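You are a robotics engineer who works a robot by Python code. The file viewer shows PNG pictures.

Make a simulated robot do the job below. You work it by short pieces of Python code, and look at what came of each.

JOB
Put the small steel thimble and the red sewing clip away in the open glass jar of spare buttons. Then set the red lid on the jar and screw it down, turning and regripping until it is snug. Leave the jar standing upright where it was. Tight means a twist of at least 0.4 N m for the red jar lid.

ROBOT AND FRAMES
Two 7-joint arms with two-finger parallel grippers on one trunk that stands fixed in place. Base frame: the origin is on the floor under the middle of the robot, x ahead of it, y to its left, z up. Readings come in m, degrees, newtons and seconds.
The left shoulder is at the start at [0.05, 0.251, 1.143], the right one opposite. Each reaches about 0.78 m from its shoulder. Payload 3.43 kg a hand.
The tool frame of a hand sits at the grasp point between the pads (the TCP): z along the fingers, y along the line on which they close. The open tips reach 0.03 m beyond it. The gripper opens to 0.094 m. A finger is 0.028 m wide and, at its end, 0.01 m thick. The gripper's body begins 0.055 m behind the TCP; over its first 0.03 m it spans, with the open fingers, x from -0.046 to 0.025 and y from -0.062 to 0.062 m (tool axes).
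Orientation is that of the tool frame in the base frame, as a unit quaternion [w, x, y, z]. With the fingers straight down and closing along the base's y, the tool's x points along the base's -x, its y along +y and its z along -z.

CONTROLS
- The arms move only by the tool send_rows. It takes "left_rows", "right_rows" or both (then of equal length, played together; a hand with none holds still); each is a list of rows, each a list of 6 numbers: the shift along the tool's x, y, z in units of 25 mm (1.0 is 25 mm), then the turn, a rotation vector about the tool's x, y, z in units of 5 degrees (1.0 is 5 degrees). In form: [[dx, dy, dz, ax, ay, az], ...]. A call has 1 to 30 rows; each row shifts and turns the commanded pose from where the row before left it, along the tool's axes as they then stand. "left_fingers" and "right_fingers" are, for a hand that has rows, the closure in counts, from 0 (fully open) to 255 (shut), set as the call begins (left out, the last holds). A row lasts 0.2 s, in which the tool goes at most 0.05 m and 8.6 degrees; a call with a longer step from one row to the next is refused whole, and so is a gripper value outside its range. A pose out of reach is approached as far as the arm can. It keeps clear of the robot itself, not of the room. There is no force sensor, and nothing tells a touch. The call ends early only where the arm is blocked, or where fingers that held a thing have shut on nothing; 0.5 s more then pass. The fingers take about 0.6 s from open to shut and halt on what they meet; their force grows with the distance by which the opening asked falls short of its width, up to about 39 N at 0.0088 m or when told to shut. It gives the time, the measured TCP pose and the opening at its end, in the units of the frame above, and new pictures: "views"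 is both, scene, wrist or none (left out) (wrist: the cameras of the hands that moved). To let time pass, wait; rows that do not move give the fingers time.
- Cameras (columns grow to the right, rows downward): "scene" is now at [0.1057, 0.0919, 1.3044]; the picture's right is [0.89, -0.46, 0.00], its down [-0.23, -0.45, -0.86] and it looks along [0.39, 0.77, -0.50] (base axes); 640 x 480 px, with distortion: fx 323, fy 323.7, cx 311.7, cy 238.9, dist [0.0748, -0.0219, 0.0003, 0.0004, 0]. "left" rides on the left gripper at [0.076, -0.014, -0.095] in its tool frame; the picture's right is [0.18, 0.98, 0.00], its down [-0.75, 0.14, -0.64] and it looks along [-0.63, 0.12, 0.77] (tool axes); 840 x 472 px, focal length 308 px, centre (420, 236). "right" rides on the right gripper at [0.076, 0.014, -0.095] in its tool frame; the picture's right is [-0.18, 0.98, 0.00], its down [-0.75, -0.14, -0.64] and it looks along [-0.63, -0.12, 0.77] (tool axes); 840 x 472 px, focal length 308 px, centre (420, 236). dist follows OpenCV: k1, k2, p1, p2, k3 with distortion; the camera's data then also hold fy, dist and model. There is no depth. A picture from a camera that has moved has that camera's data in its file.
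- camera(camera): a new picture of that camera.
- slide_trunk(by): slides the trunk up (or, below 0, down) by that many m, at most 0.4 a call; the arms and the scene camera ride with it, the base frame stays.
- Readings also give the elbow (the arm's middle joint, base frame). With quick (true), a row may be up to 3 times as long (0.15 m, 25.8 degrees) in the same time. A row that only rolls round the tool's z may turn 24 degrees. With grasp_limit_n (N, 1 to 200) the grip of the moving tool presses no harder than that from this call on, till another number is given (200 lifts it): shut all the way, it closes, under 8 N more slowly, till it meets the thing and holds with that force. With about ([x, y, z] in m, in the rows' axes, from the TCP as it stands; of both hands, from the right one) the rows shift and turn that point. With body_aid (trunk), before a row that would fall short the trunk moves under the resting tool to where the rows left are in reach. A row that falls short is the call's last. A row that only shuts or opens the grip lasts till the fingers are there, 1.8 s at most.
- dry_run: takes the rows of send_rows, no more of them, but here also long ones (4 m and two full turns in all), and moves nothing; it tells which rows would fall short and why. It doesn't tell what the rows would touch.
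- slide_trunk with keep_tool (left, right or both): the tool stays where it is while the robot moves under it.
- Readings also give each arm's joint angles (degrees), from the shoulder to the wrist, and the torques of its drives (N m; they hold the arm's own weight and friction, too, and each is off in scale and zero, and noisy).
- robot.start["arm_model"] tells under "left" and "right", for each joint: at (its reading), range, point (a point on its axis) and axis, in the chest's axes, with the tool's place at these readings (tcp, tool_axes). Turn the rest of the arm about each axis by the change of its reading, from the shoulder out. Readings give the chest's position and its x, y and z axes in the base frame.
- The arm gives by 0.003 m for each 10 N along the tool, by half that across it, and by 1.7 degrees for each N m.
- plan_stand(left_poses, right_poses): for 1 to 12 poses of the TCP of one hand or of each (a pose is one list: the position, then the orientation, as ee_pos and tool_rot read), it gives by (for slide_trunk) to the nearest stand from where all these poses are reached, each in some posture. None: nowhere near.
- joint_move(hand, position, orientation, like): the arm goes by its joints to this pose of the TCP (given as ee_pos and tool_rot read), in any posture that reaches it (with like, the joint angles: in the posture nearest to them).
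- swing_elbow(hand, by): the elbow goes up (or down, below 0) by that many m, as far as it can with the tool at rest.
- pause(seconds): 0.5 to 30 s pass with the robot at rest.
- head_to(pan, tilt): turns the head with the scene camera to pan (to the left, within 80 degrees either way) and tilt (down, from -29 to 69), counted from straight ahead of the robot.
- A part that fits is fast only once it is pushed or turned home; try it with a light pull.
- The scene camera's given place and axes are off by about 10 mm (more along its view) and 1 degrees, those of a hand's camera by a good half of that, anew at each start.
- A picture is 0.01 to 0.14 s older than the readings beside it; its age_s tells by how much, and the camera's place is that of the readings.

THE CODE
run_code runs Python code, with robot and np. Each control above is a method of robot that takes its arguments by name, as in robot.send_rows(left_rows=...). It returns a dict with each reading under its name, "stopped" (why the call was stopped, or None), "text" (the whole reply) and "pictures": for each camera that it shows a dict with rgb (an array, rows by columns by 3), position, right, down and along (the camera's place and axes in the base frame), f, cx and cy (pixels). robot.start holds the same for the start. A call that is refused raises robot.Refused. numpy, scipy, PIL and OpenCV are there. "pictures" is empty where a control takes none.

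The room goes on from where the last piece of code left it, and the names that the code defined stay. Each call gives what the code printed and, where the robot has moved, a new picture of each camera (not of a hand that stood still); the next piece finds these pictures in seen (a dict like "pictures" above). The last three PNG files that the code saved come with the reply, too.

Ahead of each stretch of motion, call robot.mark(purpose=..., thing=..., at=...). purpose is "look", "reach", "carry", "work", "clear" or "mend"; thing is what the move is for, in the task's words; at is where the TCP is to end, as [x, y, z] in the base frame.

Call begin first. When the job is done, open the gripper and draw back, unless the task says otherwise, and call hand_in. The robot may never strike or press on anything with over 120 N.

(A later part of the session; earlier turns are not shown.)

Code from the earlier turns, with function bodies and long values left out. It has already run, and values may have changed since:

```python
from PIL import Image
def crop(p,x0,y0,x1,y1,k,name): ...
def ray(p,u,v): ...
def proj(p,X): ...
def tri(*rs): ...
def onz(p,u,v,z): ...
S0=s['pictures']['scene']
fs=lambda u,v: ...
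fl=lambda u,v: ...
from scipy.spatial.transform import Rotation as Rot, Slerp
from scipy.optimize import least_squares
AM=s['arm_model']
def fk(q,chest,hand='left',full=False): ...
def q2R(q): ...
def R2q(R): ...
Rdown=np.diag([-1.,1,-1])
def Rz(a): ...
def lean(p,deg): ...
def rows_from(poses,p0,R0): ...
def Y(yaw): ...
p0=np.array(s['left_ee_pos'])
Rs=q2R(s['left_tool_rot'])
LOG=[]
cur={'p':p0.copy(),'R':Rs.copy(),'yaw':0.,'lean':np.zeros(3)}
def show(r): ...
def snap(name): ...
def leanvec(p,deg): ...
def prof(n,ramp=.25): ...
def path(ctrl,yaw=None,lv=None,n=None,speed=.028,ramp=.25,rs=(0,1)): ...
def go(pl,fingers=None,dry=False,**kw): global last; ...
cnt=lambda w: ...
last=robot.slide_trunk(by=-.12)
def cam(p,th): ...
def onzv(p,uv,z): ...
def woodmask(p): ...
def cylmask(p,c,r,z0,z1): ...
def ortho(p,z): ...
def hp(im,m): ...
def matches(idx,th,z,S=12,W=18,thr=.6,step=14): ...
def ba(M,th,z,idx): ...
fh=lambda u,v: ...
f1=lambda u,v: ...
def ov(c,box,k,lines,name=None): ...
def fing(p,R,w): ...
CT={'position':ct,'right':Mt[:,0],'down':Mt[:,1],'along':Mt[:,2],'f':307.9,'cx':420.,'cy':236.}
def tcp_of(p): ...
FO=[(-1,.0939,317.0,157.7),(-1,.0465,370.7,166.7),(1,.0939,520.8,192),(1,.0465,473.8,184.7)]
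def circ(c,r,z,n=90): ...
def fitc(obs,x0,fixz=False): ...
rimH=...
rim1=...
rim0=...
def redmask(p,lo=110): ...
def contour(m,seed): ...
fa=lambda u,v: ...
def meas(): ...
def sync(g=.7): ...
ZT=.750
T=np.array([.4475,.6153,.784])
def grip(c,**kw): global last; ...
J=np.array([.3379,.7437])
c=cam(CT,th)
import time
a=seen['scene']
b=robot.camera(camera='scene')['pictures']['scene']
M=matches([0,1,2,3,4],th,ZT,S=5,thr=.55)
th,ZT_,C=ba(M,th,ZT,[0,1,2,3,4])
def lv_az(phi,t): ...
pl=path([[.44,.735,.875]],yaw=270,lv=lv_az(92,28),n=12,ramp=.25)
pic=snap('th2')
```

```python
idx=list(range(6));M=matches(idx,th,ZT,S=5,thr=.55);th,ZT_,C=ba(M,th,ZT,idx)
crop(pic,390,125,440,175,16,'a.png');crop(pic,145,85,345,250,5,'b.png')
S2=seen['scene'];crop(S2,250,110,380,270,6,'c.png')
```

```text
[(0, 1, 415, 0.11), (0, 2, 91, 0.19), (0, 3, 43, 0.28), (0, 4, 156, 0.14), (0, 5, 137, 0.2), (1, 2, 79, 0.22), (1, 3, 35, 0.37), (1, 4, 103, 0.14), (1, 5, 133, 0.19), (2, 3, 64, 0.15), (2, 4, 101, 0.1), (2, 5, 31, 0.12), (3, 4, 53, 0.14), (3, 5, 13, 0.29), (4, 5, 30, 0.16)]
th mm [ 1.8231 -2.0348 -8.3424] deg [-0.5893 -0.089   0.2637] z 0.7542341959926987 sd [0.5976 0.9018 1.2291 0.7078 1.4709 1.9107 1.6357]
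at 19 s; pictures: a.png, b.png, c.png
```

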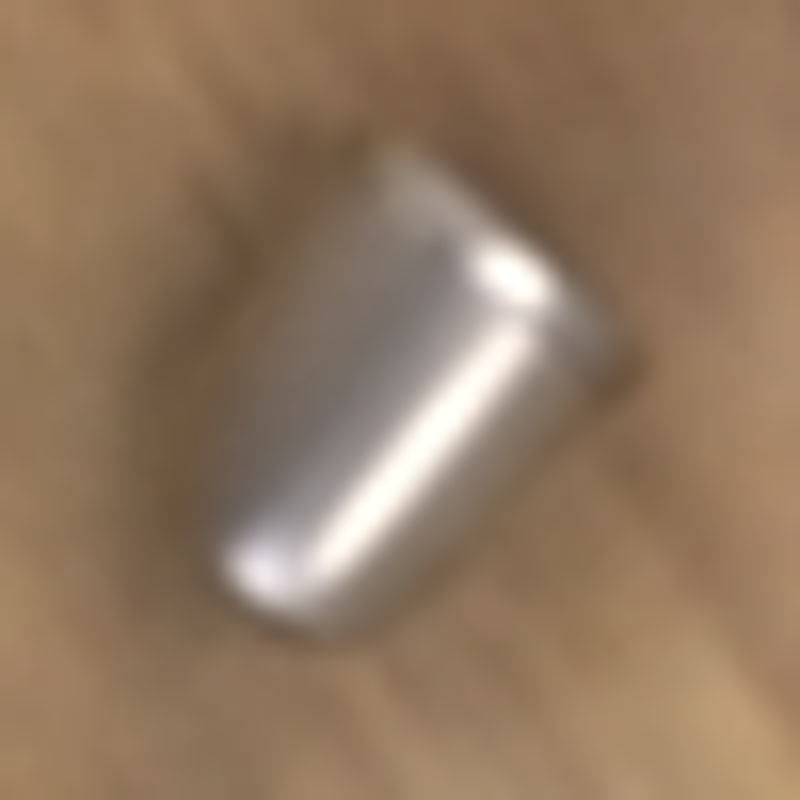

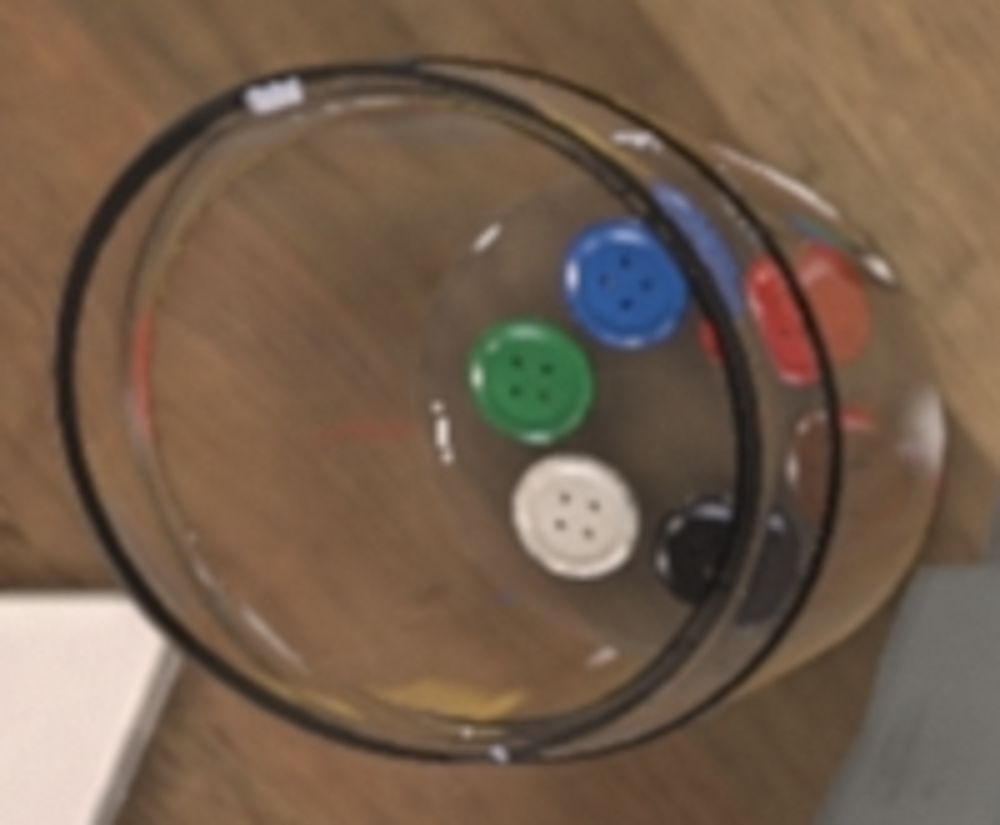

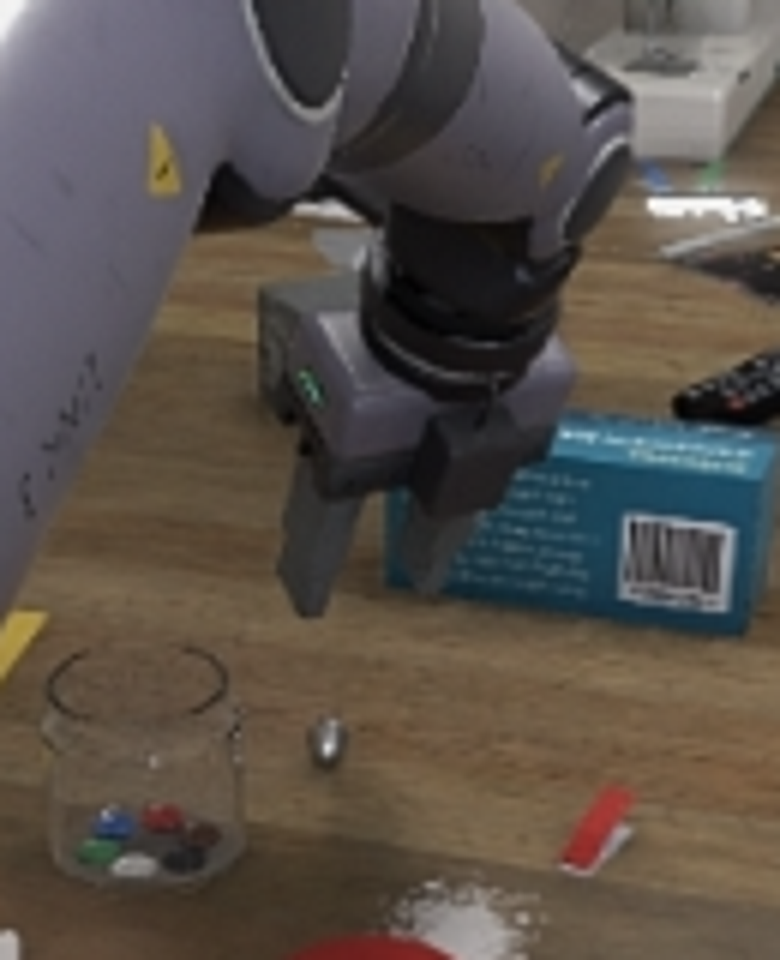

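```python
def fingertri(th):
    c=cam(CT,th);o=[]
    for k in (0,2):
        o.append(tri(*[(ray(c,u-.5,v-.5)[0]-[0,sg*w/2,0],ray(c,u-.5,v-.5)[1]) for sg,w,u,v in FO[k:k+2]])[0])
    o.append(tri(*[(ray(c,u-.5,v-.5)[0]-[0,w/2,0],ray(c,u-.5,v-.5)[1]) for w,u,v in((.0939,501.2,234.7),(.0465,458.7,228.3))])[0]);return np.array(o)
print(fingertri(th))
c=cam(CT,th)
for u,v in[(218,301),(624,345),(164,393),(668,428)]:
    o,d=ray(c,u,v);print('body',o+d*(.0165-o[0])/d[0],o+d*(-.055-o[2])/d[2])
ft=lambda u,v:(390+u/16-.5,125+v/16-.5)
e1,e2,tip=[onz(C[5],*ft(*a),ZT_+.0085) for a in[(385,150),(630,385),(265,610)]]
base=(e1+e2)/2;print(e1,e2,tip,np.linalg.norm(e1-e2),np.linalg.norm(base-tip),np.degrees(np.arctan2(*(base-tip)[1::-1])),np.degrees(np.arctan2(*(e1-e2)[1::-1]))-90,base)
f5=lambda u,v:(145+u/5-.5,85+v/5-.5);f4=lambda u,v:(300+u/4-.5,70+v/4-.5)
rim5=[f5(*a) for a in[(55,370),(75,255),(140,152),(245,82),(370,60),(500,85),(610,155),(700,255),(760,380),(768,490),(735,610),(650,710),(500,765),(350,742),(230,682),(130,590),(70,470)]]
rim4=[f4(*a) for a in[(0,212),(90,135),(200,117),(330,157),(420,220),(475,310),(488,390),(330,575),(240,590),(130,562),(40,490)]]
RIMo=fitc([(C[5],rim5),(C[4],rim4)],[.338,.745,.035,.83]);print('outer',RIMo)
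RIM=fitc([(C[2],rimH),(C[1],rim1),(C[0],rim0)],[.338,.745,.034,.825]);print('rim',RIM)
for k,a,b in[('green',f4(217,275),f5(531,381)),('white',f4(323,303),f5(576,516))]:print(k,tri(ray(C[4],*a),ray(C[5],*b)))
```

```text
[[ 0.0138  0.      0.0259]
 [ 0.0122  0.0025  0.0275]
 [-0.0146  0.0022  0.0266]]
body [ 0.0165 -0.0497 -0.0548] [ 0.0169 -0.0495 -0.055 ]
body [ 0.0165  0.056  -0.0553] [ 0.016   0.0565 -0.055 ]
body [ 0.0165 -0.0493 -0.0757] [-0.0399 -0.0796 -0.055 ]
body [ 0.0165  0.0556 -0.0757] [-0.04   0.114 -0.055]
[0.4355 0.7863 0.7627] [0.4485 0.7778 0.7627] [0.4332 0.7648 0.7627] 0.015572982678775145 0.019377557542251296 62.865160412696106 57.03924925234935 [0.442  0.7821 0.7627]
outer (array([0.3458, 0.7459, 0.0334, 0.8421]), 0.43)
rim (array([0.3398, 0.7447, 0.0345, 0.8316]), 0.4)
green (array([0.315 , 0.7468, 0.7502]), [np.float64(8.012848612164685e-05), np.float64(8.012848612171e-05)])
white (array([0.325 , 0.7278, 0.755 ]), [np.float64(0.00014921162450291336), np.float64(0.00014921162450290103)])
at 19 s; pictures: none, as the robot has not moved
```

```python
def ba(M,th,z,idx):
    def cams(x): return {i:cam(cam(LOG[i][1],x[:6])|{'cx':420.,'cy':236.},x[7+6*k:13+6*k]) for k,i in enumerate(idx)}
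    def res(x):
        C=cams(x);r=[]
        for a,b,ua,ub in M:
            e=((onzv(C[a],ua,x[6])-onzv(C[b],ub,x[6]))[:,:2]/.0006).ravel(); r.append(np.sign(e)*np.sqrt(np.log1p(e*e)))
        F=fingertri(x[:6])
        r+=[x[:3]/.005,x[3:6]/np.radians(.5),[(F[0,1]+(F[1,1]+F[2,1])/2)/2/.0005,((F[0,0]+F[1,0])/2+F[2,0])/2/.0008,(F[:,2].mean()-.0292)/.001]]+[(x[7:].reshape(-1,6)/np.r_[[.0005]*3,[.0015]*3]).ravel()]
        return np.concatenate(r)
    o=least_squares(res,np.r_[th,z,np.zeros(6*len(idx))],x_scale=.001);cov=np.linalg.inv(o.jac.T@o.jac)
    C=cams(o.x)
    print('th mm',o.x[:3]*1000,'deg',np.degrees(o.x[3:6]),'z',o.x[6],'sd',np.sqrt(np.diag(cov))[:7]*1000)
    return o.x[:6],o.x[6],C
th,ZT,C=ba(M,th,ZT,idx);print(fingertri(th))
e1,e2,tip=[onz(C[5],*ft(*a),ZT+.0085) for a in[(385,150),(630,385),(265,610)]]
base=(e1+e2)/2;print(base,tip)
print('outer',fitc([(C[5],rim5),(C[4],rim4)],[.338,.745,.035,ZT+.078],True))
RIM=fitc([(C[2],rimH),(C[1],rim1),(C[0],rim0)],[.338,.745,.034,.825]);print('rim',RIM)
J=RIM[0][:2].copy();ZR=RIM[0][3]
def boxpts(x,y,z,n=9): return np.array(np.meshgrid(np.linspace(*x,n),np.linspace(*y,n),np.linspace(*z,n))).reshape(3,-1).T
def body(w): return np.vstack([boxpts((-.025,.025),(-.057,.057),(-.11,-.055)),boxpts((-.046,0),(-.03,.03),(-.11,-.055)),boxpts((-.042,.042),(-.042,.042),(-.2,-.11)),boxpts((.055,.11),(-.04,.012),(-.135,-.075)),boxpts((-.014,.014),(-w/2-.0145,w/2+.0145),(-.055,.003)),boxpts((-.014,.014),(-w/2-.01,w/2+.01),(0,.03))])
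def jarclear(p,R,w):
    P=body(w)@R.T+p;a=np.linalg.norm(P[:,:2]-J,axis=1)-.039;b=P[:,2]-ZR-.001
    return np.min(np.where((a<0)&(b<0),np.maximum(a,b),np.hypot(np.maximum(a,0),np.maximum(b,0))))
def reach(p,R): return np.linalg.norm(p-.19*R[:,2]-[.05,.2511,last['chest position'][2]])
for phi in(60,70,75,80,85,90,95):
  for t in(24,27,30,33):
    R=Rot.from_rotvec(lv_az(phi,t)).as_matrix()@Y(180+phi);p=base-R@[-.007,0,.024];p[2]+=ZT+.001-(body(.04)@R.T+p)[:,2].min()
    print(phi,t,round(jarclear(p,R,.04),4),round(reach(p,R),4),R.T@(base-p))
```

```text
th mm [ 1.0082 -3.4354 -6.8204] deg [-0.5858 -0.014   0.1562] z 0.7517698286557551 sd [0.4253 0.5766 0.7262 0.7076 1.2581 1.578  0.9696]
[[ 0.0137 -0.0006  0.028 ]
 [ 0.0123  0.0018  0.0295]
 [-0.0145  0.0015  0.0287]]
[0.4413 0.7828 0.7603] [0.4325 0.7655 0.7603]
outer (array([0.3398, 0.7452, 0.0356, 0.8298]), 0.46)
rim (array([0.339 , 0.7452, 0.0346, 0.8293]), 0.41)
60 24 -0.0016 0.5835 [-0.0073  0.      0.0248]
60 27 -0.0047 0.5738 [-0.0075 -0.      0.0249]
60 30 -0.0076 0.5645 [-0.0076  0.      0.025 ]
60 33 -0.0104 0.5557 [-0.0077 -0.      0.0251]
70 24 -0.0043 0.5866 [-0.0073  0.      0.0248]
70 27 -0.0068 0.5774 [-0.0075 -0.      0.0249]
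70 30 -0.0086 0.5686 [-0.0076  0.      0.025 ]
70 33 -0.0101 0.5602 [-0.0077  0.      0.0251]
75 24 -0.0039 0.5891 [-0.0073  0.      0.0248]
75 27 -0.0051 0.5803 [-0.0075 -0.      0.0249]
75 30 -0.006 0.5719 [-0.0076 -0.      0.025 ]
75 33 -0.0066 0.5638 [-0.0077 -0.      0.0251]
80 24 -0.0013 0.5923 [-0.0073 -0.      0.0248]
80 27 -0.0017 0.584 [-0.0075  0.      0.0249]
80 30 -0.0018 0.576 [-0.0076 -0.      0.025 ]
80 33 -0.0018 0.5684 [-0.0077 -0.      0.0251]
85 24 0.0027 0.5961 [-0.0073 -0.      0.0248]
85 27 0.0026 0.5883 [-0.0075  0.      0.0249]
85 30 0.0027 0.5808 [-0.0076  0.      0.025 ]
85 33 0.0026 0.5738 [-0.0077 -0.      0.0251]
90 24 0.0063 0.6004 [-0.0073  0.      0.0248]
90 27 0.0064 0.5932 [-0.0075  0.      0.0249]
90 30 0.0063 0.5864 [-0.0076  0.      0.025 ]
90 33 0.0064 0.5799 [-0.0077  0.      0.0251]
95 24 0.0098 0.6052 [-0.0073  0.      0.0248]
95 27 0.0098 0.5987 [-0.0075 -0.      0.0249]
95 30 0.0099 0.5926 [-0.0076 -0.      0.025 ]
95 33 0.01 0.5868 [-0.0077  0.      0.0251]
at 19 s; pictures: none, as the robot has not moved
```

```python
def boxl(x,y,z,p,R,col='lime'):
    L=[]
    for a in x:
        for b in y: L.append([[a,b,z[0]],[a,b,z[1]]])
        for c_ in z: L.append([[a,y[0],c_],[a,y[1],c_]])
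    for b in y:
        for c_ in z: L.append([[x[0],b,c_],[x[1],b,c_]])
    return [(np.array(l)@R.T+p,col) for l in L]
ov(S0,(260,110,460,330),5,boxl((-.025,.025),(-.046,.046),(-.11,-.06),p0,Rs)+fing(p0,Rs,.094),'a.png')
c=cam(CT,th)
for u,v in[(218,301),(624,345),(164,393),(668,428)]:
    o,d=ray(c,u,v);print('body',o+d*(.0225-o[0])/d[0],o+d*(.025-o[0])/d[0])
def body(w): return np.vstack([boxpts((-.025,.025),(-.05,.05),(-.11,-.055),13),boxpts((-.046,0),(-.025,.025),(-.11,-.055)),boxpts((-.042,.042),(-.042,.042),(-.2,-.11)),boxpts((.055,.11),(-.04,.012),(-.135,-.075)),boxpts((-.014,.014),(-w/2-.0145,w/2+.0145),(-.055,.003)),boxpts((-.014,.014),(-w/2-.01,w/2+.01),(0,.03))])
def gpose(phi,t,roll,w=.034,s_=.004):
    R=Rot.from_rotvec(lv_az(phi+90,roll)).as_matrix()@Rot.from_rotvec(lv_az(phi,t)).as_matrix()@Y(180+phi)
    p=base-s_*np.array([np.cos(np.radians(phi)),np.sin(np.radians(phi)),0])-R@[-.014,0,.03];p[2]+=ZT+.001-(body(w)@R.T+p)[:,2].min();return p,R
for phi in(60,68,72,76,80):
  for t in(24,28,31):
   for roll in(0,3):
    p,R=gpose(phi,t,roll);print(phi,t,roll,round(jarclear(p,R,.034),4),round(reach(p,R),4),R.T@(base-p))
```

```text
body [ 0.0225 -0.047  -0.0569] [ 0.025  -0.0457 -0.0586]
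body [ 0.0225  0.0492 -0.0572] [ 0.025   0.0465 -0.0589]
body [ 0.0225 -0.0467 -0.0759] [ 0.025  -0.0453 -0.0768]
body [ 0.0225  0.0487 -0.0758] [ 0.025   0.0461 -0.0767]
60 24 0 -0.0001 0.5834 [-0.0073  0.      0.0248]
60 24 3 0.0034 0.5847 [-0.0079 -0.0003  0.0261]
60 28 0 -0.0036 0.5701 [-0.0069 -0.      0.0253]
60 28 3 -0.0008 0.5714 [-0.0076 -0.0003  0.0265]
60 31 0 -0.0064 0.5605 [-0.0067 -0.      0.0256]
60 31 3 -0.0037 0.5617 [-0.0074 -0.0003  0.0268]
68 24 0 -0.0001 0.5857 [-0.0073  0.      0.0248]
68 24 3 0.0035 0.5887 [-0.0079 -0.0003  0.0261]
68 28 0 -0.0036 0.5728 [-0.0069 -0.      0.0253]
68 28 3 0.0004 0.5758 [-0.0076 -0.0003  0.0265]
68 31 0 -0.0054 0.5636 [-0.0067  0.      0.0256]
68 31 3 -0.0019 0.5665 [-0.0074 -0.0003  0.0268]
72 24 0 0.0005 0.5875 [-0.0073 -0.      0.0248]
72 24 3 0.0048 0.5913 [-0.0079 -0.0003  0.0261]
72 28 0 -0.0015 0.5749 [-0.0069  0.      0.0253]
72 28 3 0.0023 0.5787 [-0.0076 -0.0003  0.0265]
72 31 0 -0.0025 0.566 [-0.0067  0.      0.0256]
72 31 3 0.0012 0.5697 [-0.0074 -0.0003  0.0268]
76 24 0 0.0026 0.5897 [-0.0073 -0.      0.0248]
76 24 3 0.0068 0.5942 [-0.0079 -0.0003  0.0261]
76 28 0 0.0013 0.5776 [-0.0069  0.      0.0253]
76 28 3 0.0054 0.5821 [-0.0076 -0.0003  0.0265]
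76 31 0 0.0011 0.569 [-0.0067 -0.      0.0256]
76 31 3 0.0049 0.5734 [-0.0074 -0.0003  0.0268]
80 24 0 0.0054 0.5923 [-0.0073  0.      0.0248]
80 24 3 0.0095 0.5976 [-0.0079 -0.0003  0.0261]
80 28 0 0.0052 0.5807 [-0.0069  0.      0.0253]
80 28 3 0.0089 0.5859 [-0.0076 -0.0003  0.0265]
80 31 0 0.0052 0.5725 [-0.0067  0.      0.0256]
80 31 3 0.0088 0.5776 [-0.0074 -0.0003  0.0268]
at 19 s; pictures: a.png
```

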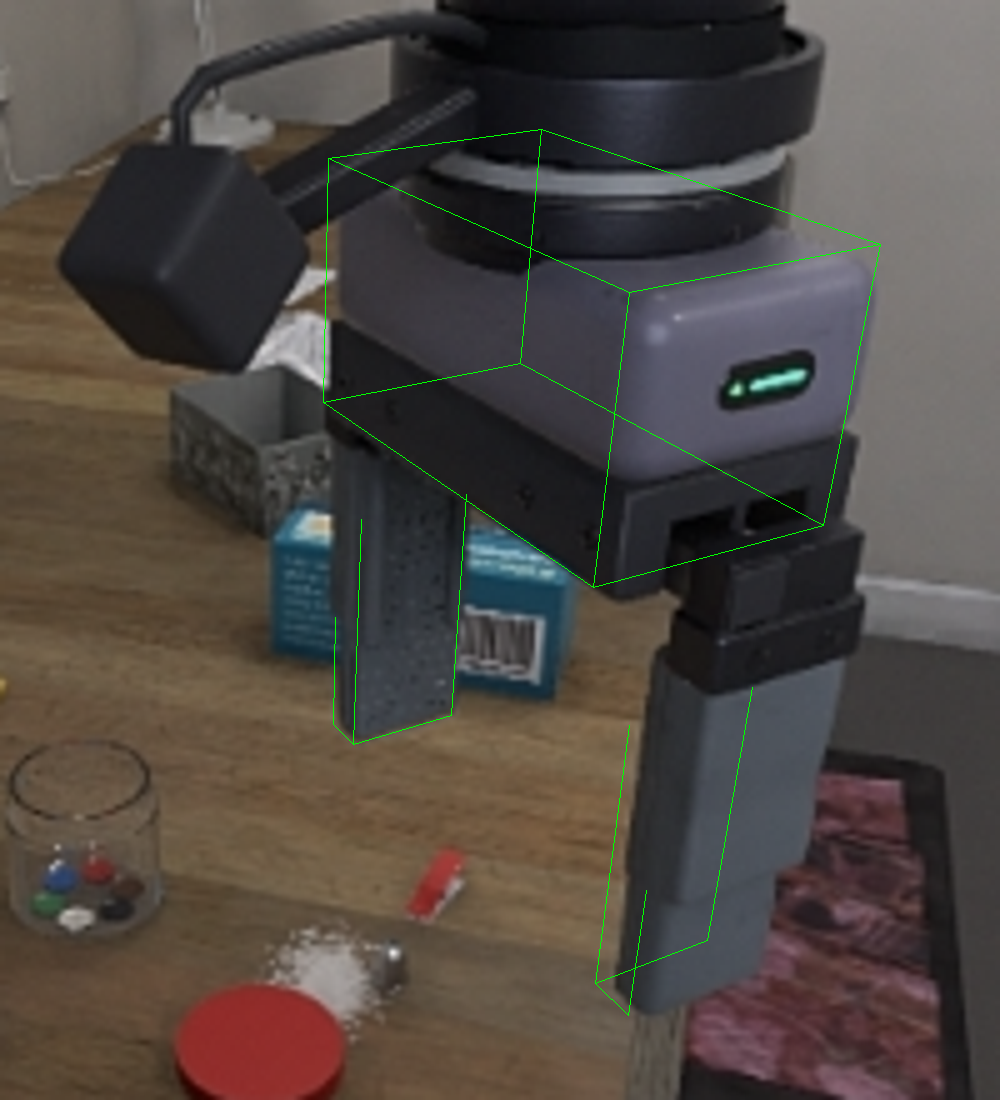

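```python
p,R=gpose(79,30,0,w=.036,s_=.0035);p=p+R[:,1]*-.001+[0,0,.0003];print(p,reach(p,R),R.T@(base-p))
pl=path([p+[.003,-.002,.06],p],yaw=259,lv=lv_az(79,30),n=11,ramp=.4)
print([round(jarclear(a,b,.04),4) for a,b in pl[0]]);go(pl,dry=True)
robot.mark(purpose='mend',thing='small steel thimble',at=p.tolist())
go(pl,fingers=cnt(.036));pic=snap('th3');sync(0)
c=cam(CT,th)|{'rgb':pic['rgb']}
ov(c,(340,140,500,270),7,fing(np.zeros(3),np.eye(3),last['left_opening']),'a.png')
crop(robot.camera(camera='scene')['pictures']['scene'],250,170,350,270,8,'b.png')
```

```text
[0.4391 0.7768 0.7861] 0.5741788730531044 [-0.0074  0.001   0.0255]
[np.float64(0.0332), np.float64(0.0323), np.float64(0.0319), np.float64(0.0319), np.float64(0.0283), np.float64(0.0272), np.float64(0.0209), np.float64(0.009), np.float64(0.0043), np.float64(0.0035), np.float64(0.0032)]
11 left hand would fall short: row 6, 7, 8, 9 (row 6: joint 1 at its end (1 is at the shoulder); short by 0.006 m and 1.0 degrees; another posture of the arm reaches the last pose; with body_aid the robot looks for a place from which the rows are in reach)
{'stopped': None, 'clock': 20.5, 'left_ee_pos': [0.4403, 0.7659, 0.8377], 'left_tool_rot': [-0.171, 0.717, 0.651, 0.182], 'left_opening': 0.0374, 'left_joint angles': [-66.9, 129.5, -1.3, 34.9, -42.1, 51.6, 54.1], 'left_joint torques': [12.04, 5.61, 1.12, -4.68, -0.41, -0.23, -0.14], 'left_elbow': [0.2345, 0.4824, 1.0789], 'left hand out of reach, approached as far as the arm can': 'row 6 (row 6: joint 1 at its end (1 is at the shoulder); short by 0.009 m and 1.0 degrees)', "left joints allow a turn about the tool's z of": [230.0, -120.0], 'chest position': [-0.0009, -0.0008, 1.0225]}
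err mm [  1.1907 -10.8703  51.6494] deg [-1.0061  0.6226  5.6019]
meas [0.44   0.7655 0.8372] off mm [  0.8761 -11.2733  51.1076] deg [-0.9843  0.5895  5.6391]
at 21 s; pictures: scene, left, a.png, b.png
```

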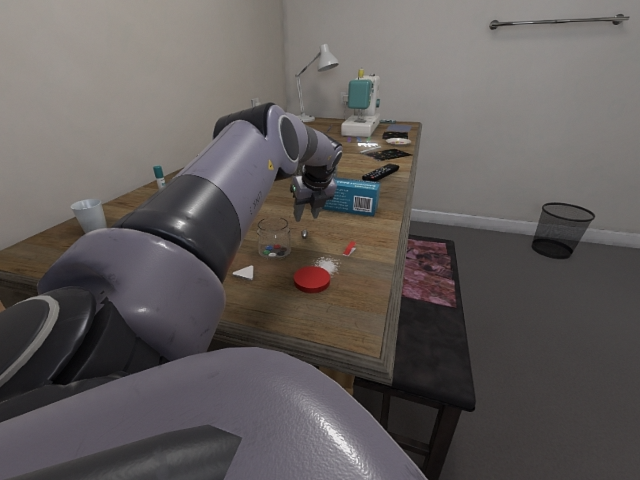

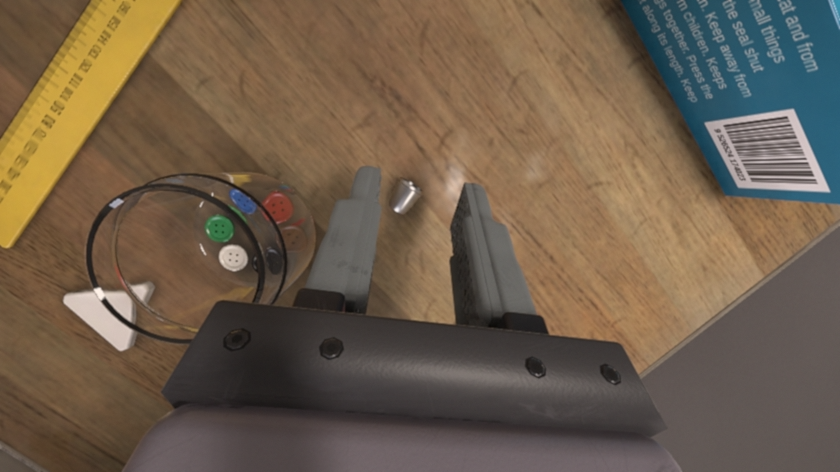

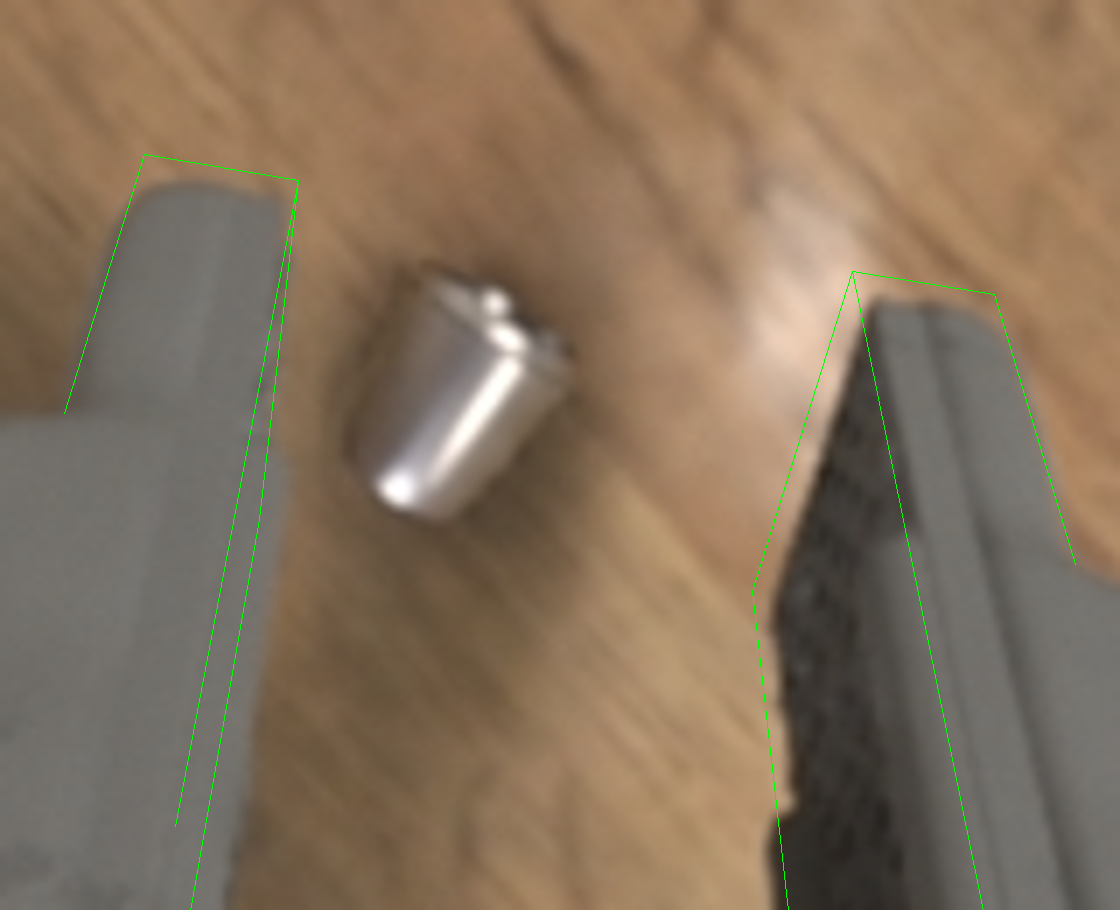

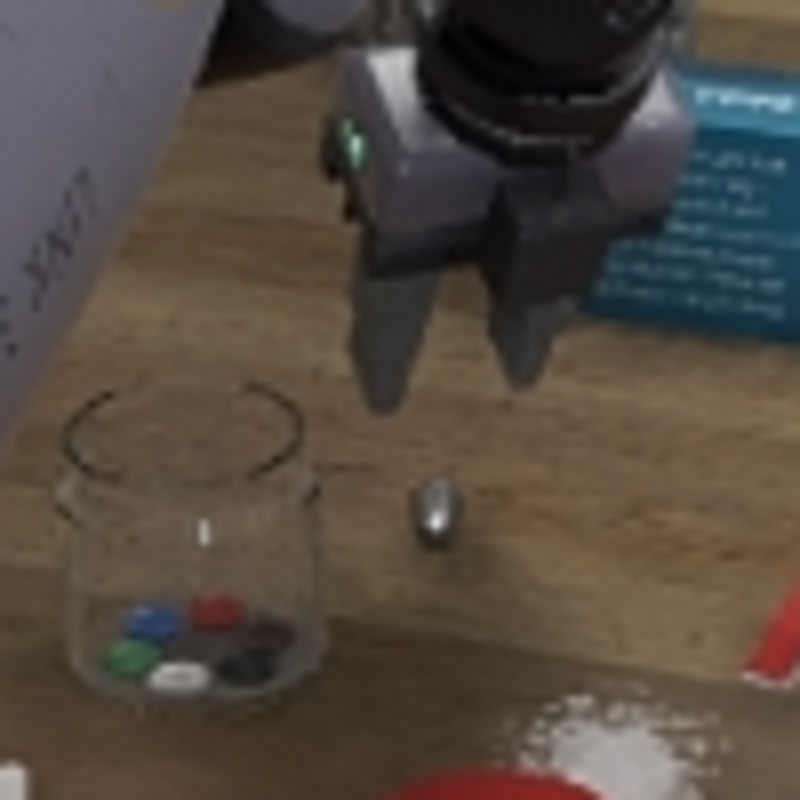

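```python
PG,RG=p.copy(),R.copy()
rng=np.array(AM['left']['range'])
def ik(p,R,zc,q0):
    def res(q):
        X,RT=fk(q,np.array([0,0,zc]));return np.r_[(X-p)*1000,Rot.from_matrix(RT@R.T).as_rotvec()*300,(q[2]-q0[2])*.01]
    o=least_squares(res,q0);return o.x.round(1),round(float(np.linalg.norm(o.fun[:6])),2)
q0=np.array(last['left_joint angles'])
for zc in(.98,.96,.94,.92):
    print(zc,'thimble',*ik(PG,RG,zc,q0))
    print('   clip',*ik(np.array([.498,.658,.785]),Rot.from_rotvec(lv_az(29,16)).as_matrix()@Y(209),zc,q0))
    print('   jar hi',*ik(np.array([*J,.885]),Rot.from_rotvec(lv_az(60,3)).as_matrix()@Y(240),zc,q0))
    print('   jar lo',*ik(np.array([*J,.81]),Y(240),zc,q0))
```

```text
0.98 thimble [-67.6 127.9  -1.3  35.  -40.3  47.   47.2] 0.0
   clip [-59.7 132.3  -1.3  46.1 -20.5  51.   -6.8] 0.0
   jar hi [-37.2 117.4  -1.3  35.  -44.6  83.8  12.8] 0.0
   jar lo [-52.5 116.4  -1.3  33.  -32.6  77.8   9.3] 0.0
0.96 thimble [-64.  127.7  -1.3  35.5 -42.7  49.2  47.2] 0.0
   clip [-56.8 132.3  -1.3  46.1 -22.6  53.3  -5.9] 0.0
   jar hi [-37.7 118.9  -1.3  31.8 -43.3  86.8  11.5] 0.0
   jar lo [-49.8 116.9  -1.3  32.  -34.4  80.5   9.5] 0.0
0.94 thimble [-60.9 127.7  -1.3  35.5 -44.5  51.5  46.8] 0.0
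   clip [-54.3 132.5  -1.3  45.7 -24.2  55.8  -5.3] 0.0
   jar hi [-39.3 120.6  -1.3  27.3 -41.2  90.1   9.6] 0.0
   jar lo [-48.1 117.7  -1.3  30.4 -35.3  83.4   9.2] 0.0
0.92 thimble [-58.4 127.9  -1.3  34.9 -45.6  54.   46. ] 0.0
   clip [-52.2 132.8  -1.3  44.9 -25.2  58.4  -5. ] 0.0
   jar hi [-43.2 122.5  -1.3  20.3 -37.5  94.2   6.7] 0.0
   jar lo [-47.4 118.7  -1.3  27.8 -35.3  86.4   8.5] 0.0
at 21 s; pictures: none, as the robot has not moved
```

```python
_go=go
def go(pl,fingers=None,dry=False,**kw):
    t=robot.dry_run(left_rows=rows_from(pl[0],cur['p'],cur['R']))['text'];print(len(pl[0]),t)
    if dry: return
    assert t.startswith('every row'),t
    r=_go(pl,fingers,**kw)
    if r['stopped'] or 'out of reach' in r['text']: print('!!! ENDED EARLY')
    return r
def resync():
    sync(1);z=cur['R'][:,2];ax=np.cross([0,0,-1.],z);n=np.linalg.norm(ax);cur['lean']=ax/max(n,1e-9)*np.arcsin(n)
    y=np.degrees(Rot.from_matrix(Rot.from_rotvec(-cur['lean']).as_matrix()@cur['R']@Rdown.T).as_rotvec()[2]);cur['yaw']=y+360*round((cur['yaw']-y)/360)
last=robot.slide_trunk(by=-.08,keep_tool='left');show(last)
pic=snap('th4');resync()
idx=list(range(8));M=matches(idx,th,ZT,S=4,thr=.6,step=20);th,ZT,C=ba(M,th,ZT,idx)
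f6=lambda u,v:(340+u/7-.5,140+v/7-.5)
e1,e2,tip=[onz(C[6],*f6(*a),ZT+.0085) for a in[(420,275),(570,385),(385,507)]];print(e1,e2,(e1+e2)/2,tip,base)
pl=path([PG+[.002,0,.03],PG],yaw=259,lv=lv_az(79,30),n=8,ramp=.4);go(pl,dry=True)
```

```text
{'stopped': None, 'clock': 22.3, 'left_ee_pos': [0.4401, 0.7648, 0.838], 'left_tool_rot': [-0.171, 0.716, 0.651, 0.183], 'left_opening': 0.0374, 'left_joint angles': [-56.9, 130.8, -3.1, 32.6, -44.3, 60.7, 50.5], 'left_joint torques': [10.73, 6.96, 1.73, -5.13, -0.46, -0.18, -0.14], 'left_elbow': [0.2253, 0.476, 1.0312], 'chest position': [0.0007, -0.0002, 0.9444]}
meas [0.4404 0.7654 0.8379] off mm [  1.3318 -11.3297  51.8141] deg [-0.9325  0.4655  5.6643]
th mm [ 0.7746 -3.411  -7.1224] deg [-0.5985  0.0215  0.1203] z 0.7517082128315261 sd [0.3713 0.5189 0.64   0.6825 0.9375 1.3182 0.8777]
[0.433  0.7873 0.7602] [0.4476 0.778  0.7602] [0.4403 0.7826 0.7602] [0.4309 0.7655 0.7602] [0.4413 0.7828 0.7603]
8 every row is in reach
at 22 s; pictures: scene, right
```

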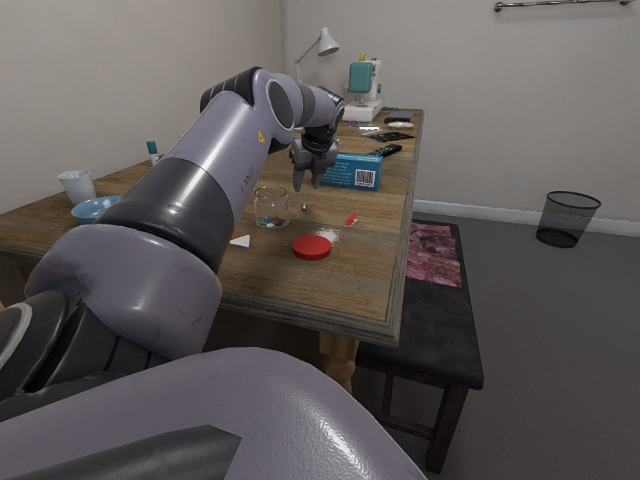

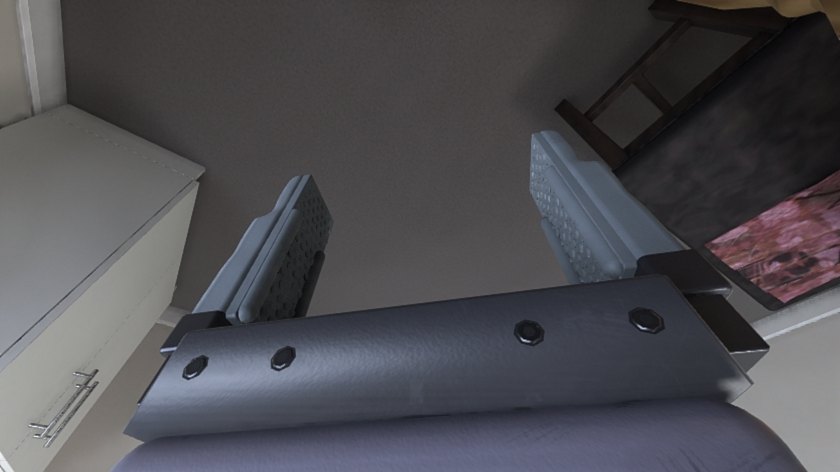

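```python
PG=PG+[-.0008,-.0008,0]
pl=path([PG+[.002,0,.03],PG],yaw=259,lv=lv_az(79,30),n=8,ramp=.4)
go(pl);pic=snap('th5');sync(0)
c=cam(CT,th)|{'rgb':pic['rgb']}
ov(c,(340,140,500,270),7,fing(np.zeros(3),np.eye(3),last['left_opening']),'a.png')
pm,Rm=meas();print((body(.037)@Rm.T+pm)[:,2].min()-ZT)
```

```text
8 every row is in reach
{'stopped': None, 'clock': 24.2, 'left_ee_pos': [0.4377, 0.7767, 0.7862], 'left_tool_rot': [-0.163, 0.745, 0.615, 0.201], 'left_opening': 0.0374, 'left_joint angles': [-60.5, 127.5, -1.8, 36.7, -44.6, 50.5, 47.4], 'left_joint torques': [10.68, 6.52, 1.91, -4.93, -0.29, -0.14, -0.23], 'left_elbow': [0.2132, 0.4883, 1.0171], "left joints allow a turn about the tool's z of": [220.0, -130.0], 'chest position': [0.0007, -0.0001, 0.9445]}
err mm [-0.6093  0.7297  0.1494] deg [-0.0558 -0.2436  0.0127]
meas [0.438  0.7763 0.786 ] off mm [-0.2856  0.3634 -0.0288] deg [-0.0624 -0.2847  0.034 ]
0.001187957206897572
at 24 s; pictures: scene, left, a.png
```

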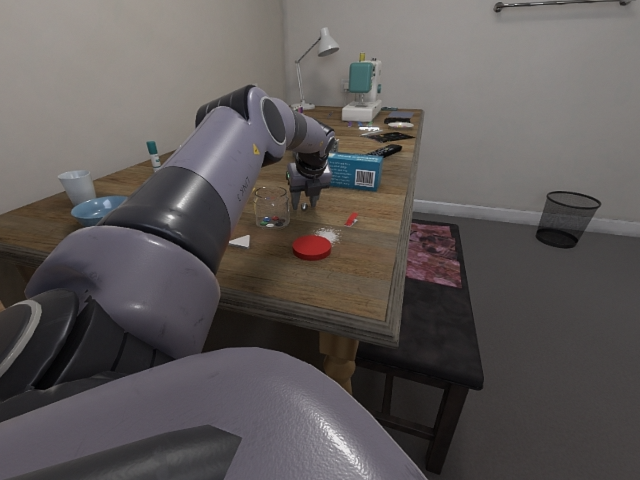

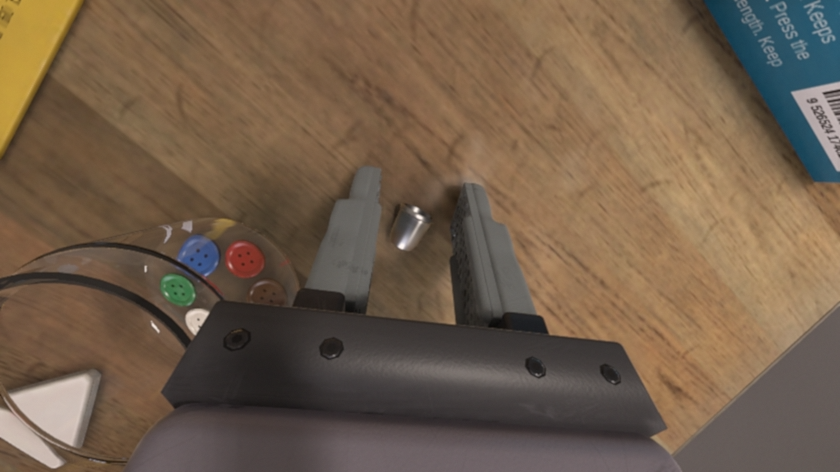

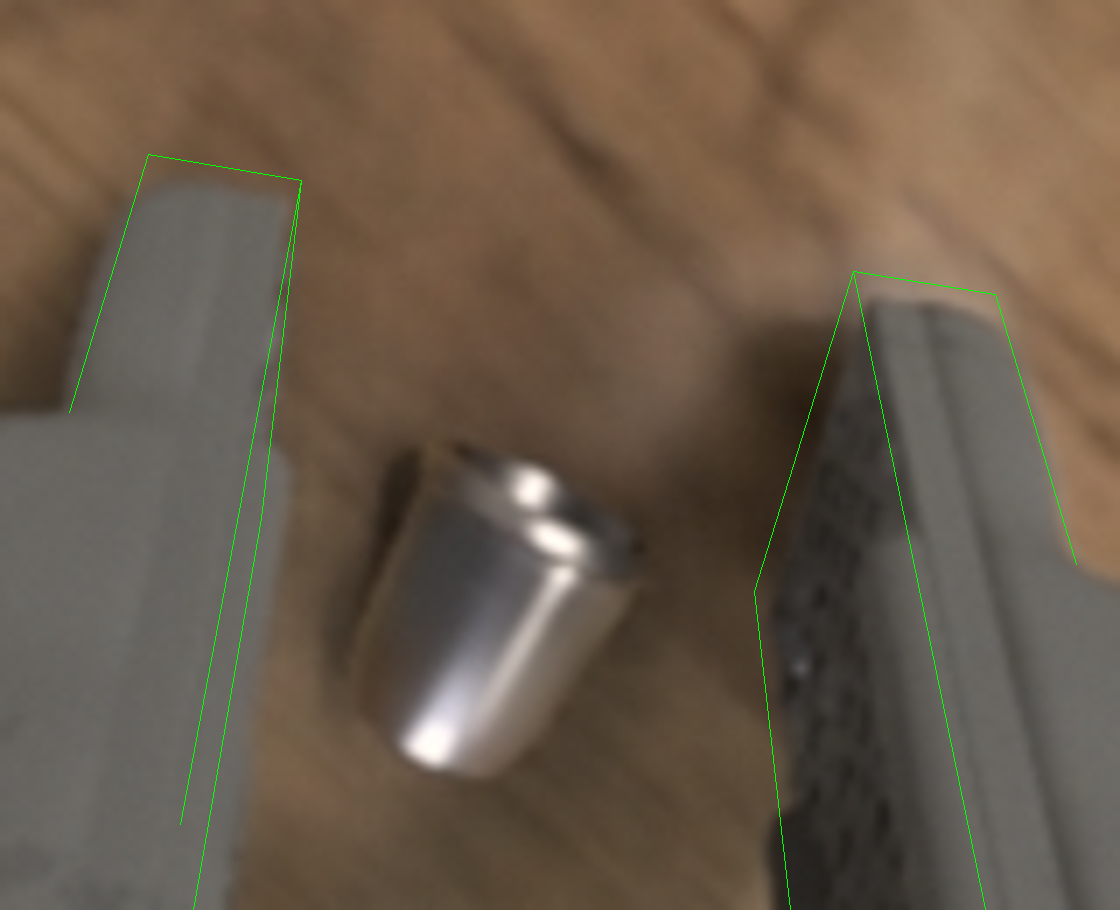

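```python
grip(255,grasp_limit_n=6)
pic=snap('th6')
c=cam(CT,th)|{'rgb':pic['rgb']}
ov(c,(340,140,500,270),7,fing(np.zeros(3),np.eye(3),last['left_opening']),'a.png')
```

```text
{'stopped': None, 'clock': 26.0, 'left_ee_pos': [0.4383, 0.7753, 0.7853], 'left_tool_rot': [-0.163, 0.744, 0.616, 0.202], 'left_opening': 0.0175, 'left_joint angles': [-60.7, 127.6, -1.7, 36.5, -44.5, 50.6, 47.4], 'left_joint torques': [11.29, 6.87, 1.55, -4.99, -0.37, -0.24, -0.17], 'left_elbow': [0.2187, 0.4871, 1.018], "left joints allow a turn about the tool's z of": [220.0, -130.0], 'chest position': [0.0007, -0.0002, 0.9445]}
at 26 s; pictures: scene, left, a.png
```

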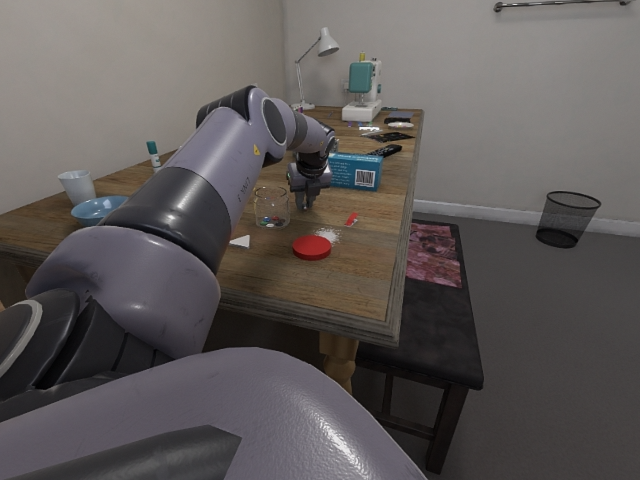

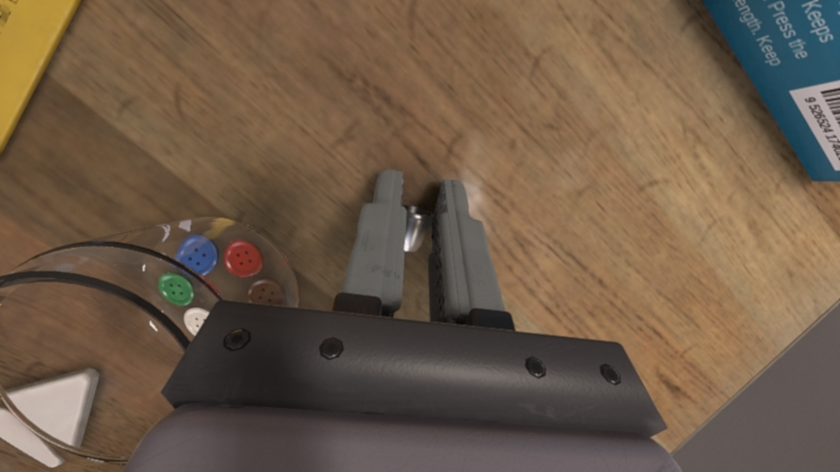

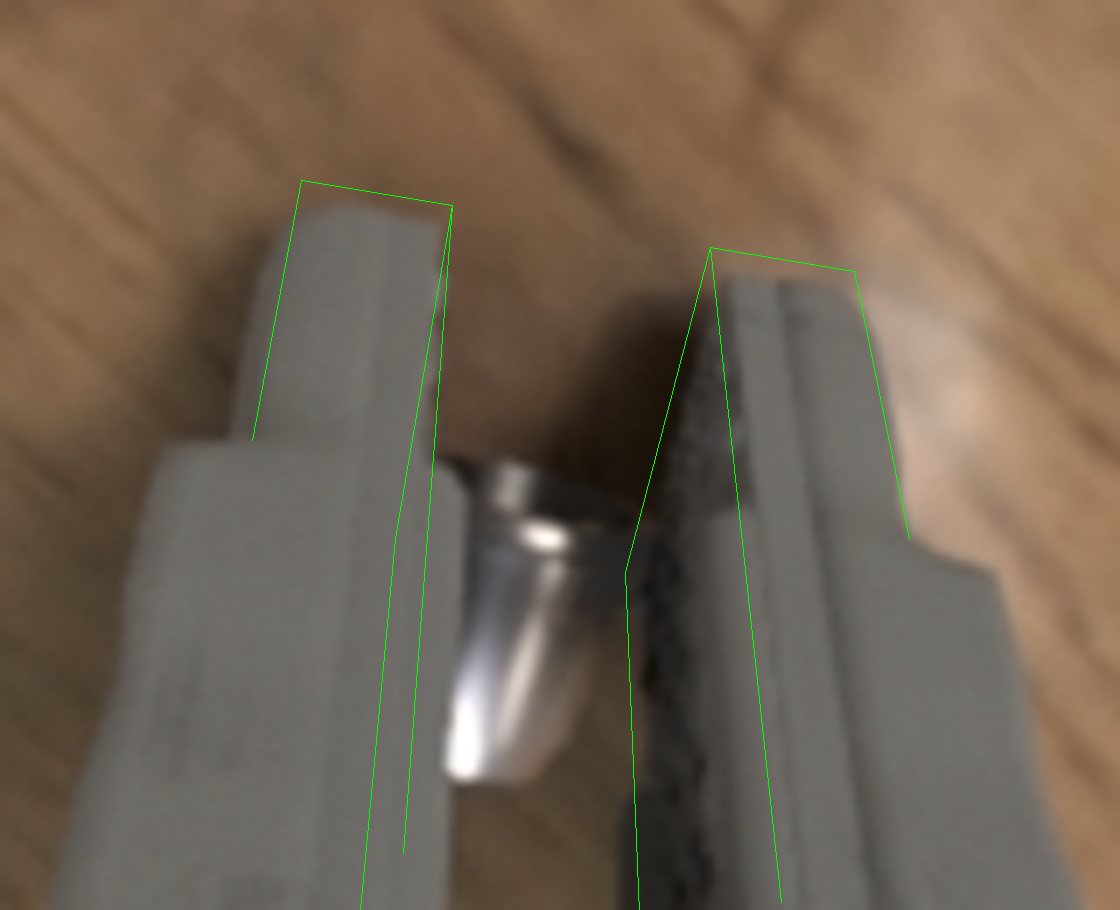

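```python
robot.mark(purpose='carry',thing='small steel thimble',at=[*J,.803])
go(path([cur['p']+[.001,-.002,.022]],n=4,ramp=.4));pic2=snap('th7')
Image.fromarray(np.hstack([ov(q,(380,165,460,265),7,[]) for q in(pic,pic2)])).save('a.png')
pl=path([[.44,.77,.90],[.42,.765,.895],[*J,.885]],yaw=235,lv=lv_az(60,4),n=13,ramp=.3,rs=(.15,1))
print([(round(jarclear(a,b,.02),3),round(reach(a,b),3)) for a,b in pl[0]]);go(pl,dry=True)
```

```text
4 every row is in reach
{'stopped': None, 'clock': 27.1, 'left_ee_pos': [0.4397, 0.7735, 0.8076], 'left_tool_rot': [-0.163, 0.744, 0.616, 0.202], 'left_opening': 0.0175, 'left_joint angles': [-56.7, 128.2, -3.3, 37.6, -45.4, 52.6, 47.4], 'left_joint torques': [10.76, 8.19, 1.6, -4.78, -0.43, -0.29, -0.16], 'left_elbow': [0.2109, 0.4853, 1.0237], "left joints allow a turn about the tool's z of": [220.0, -130.0], 'chest position': [0.0006, -0.0002, 0.9445]}
err mm [ 0.3907 -0.4703 -0.4506] deg [ 0.0106 -0.3707  0.1496]
[(np.float64(0.016), np.float64(0.569)), (np.float64(0.023), np.float64(0.569)), (np.float64(0.034), np.float64(0.569)), (np.float64(0.037), np.float64(0.575)), (np.float64(0.041), np.float64(0.583)), (np.float64(0.037), np.float64(0.588)), (np.float64(0.031), np.float64(0.587)), (np.float64(0.028), np.float64(0.584)), (np.float64(0.027), np.float64(0.58)), (np.float64(0.025), np.float64(0.577)), (np.float64(0.024), np.float64(0.575)), (np.float64(0.024), np.float64(0.574)), (np.float64(0.024), np.float64(0.574))]
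13 every row is in reach
at 27 s; pictures: scene, left, a.png
```

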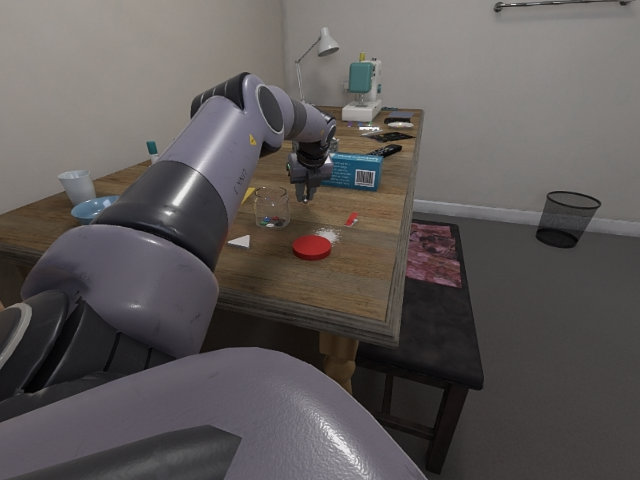

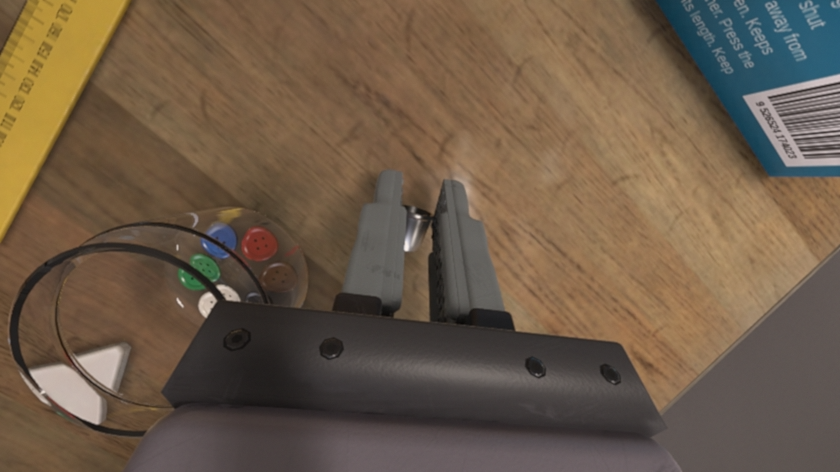

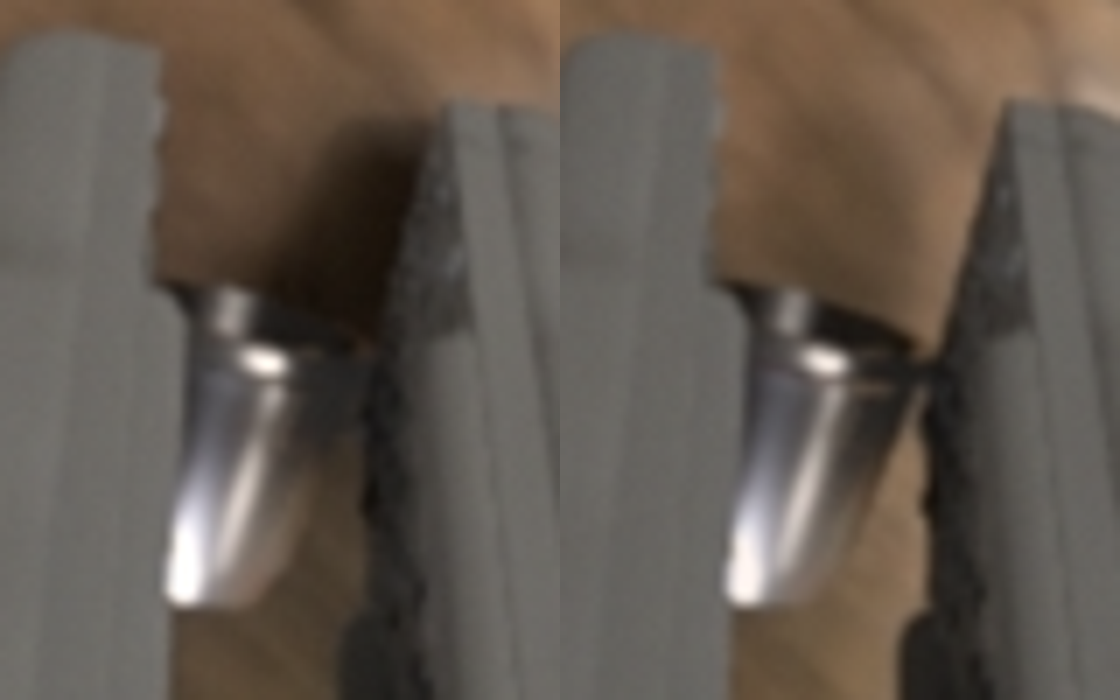

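```python
pl=path([[.435,.755,.89],[.41,.74,.885],[*J,.875]],yaw=235,lv=lv_az(60,3),n=12,ramp=.3,rs=(.15,1))
print(np.array([(jarclear(a,b,.02),reach(a,b)) for a,b in pl[0]]).T)
assert min(jarclear(a,b,.02) for a,b in pl[0])>.01
go(pl);pic=snap('jar2');sync()
c=cam(pic,th);ov(c,(300,100,530,300),5,[(circ(J,.0356,ZR),'lime')],'a.png')
```

```text
[[0.0159 0.0232 0.0327 0.0318 0.0305 0.0213 0.0182 0.0176 0.0157 0.0147
  0.0141 0.0139]
 [0.568  0.5668 0.5645 0.5699 0.5739 0.5744 0.5726 0.5717 0.5723 0.5736
  0.5747 0.5752]]
12 every row is in reach
{'stopped': None, 'clock': 29.9, 'left_ee_pos': [0.3382, 0.7438, 0.8753], 'left_tool_rot': [-0.011, 0.886, 0.463, 0.022], 'left_opening': 0.0175, 'left_joint angles': [-37.1, 119.4, -2.1, 31.4, -42.7, 87.5, 6.3], 'left_joint torques': [7.55, 11.75, 2.49, -3.41, -0.09, 0.02, -0.14], 'left_elbow': [0.1541, 0.5114, 1.0504], "left joints allow a turn about the tool's z of": [180.0, -170.0], 'chest position': [0.0006, -0.0002, 0.9445]}
err mm [-0.8344 -1.3607  0.3   ] deg [-0.3179 -0.1583  0.173 ]
meas [0.3384 0.7441 0.8754] off mm [-0.6409 -1.0959  0.3583] deg [-0.2124 -0.1207  0.1159]
at 30 s; pictures: scene, left, a.png
```

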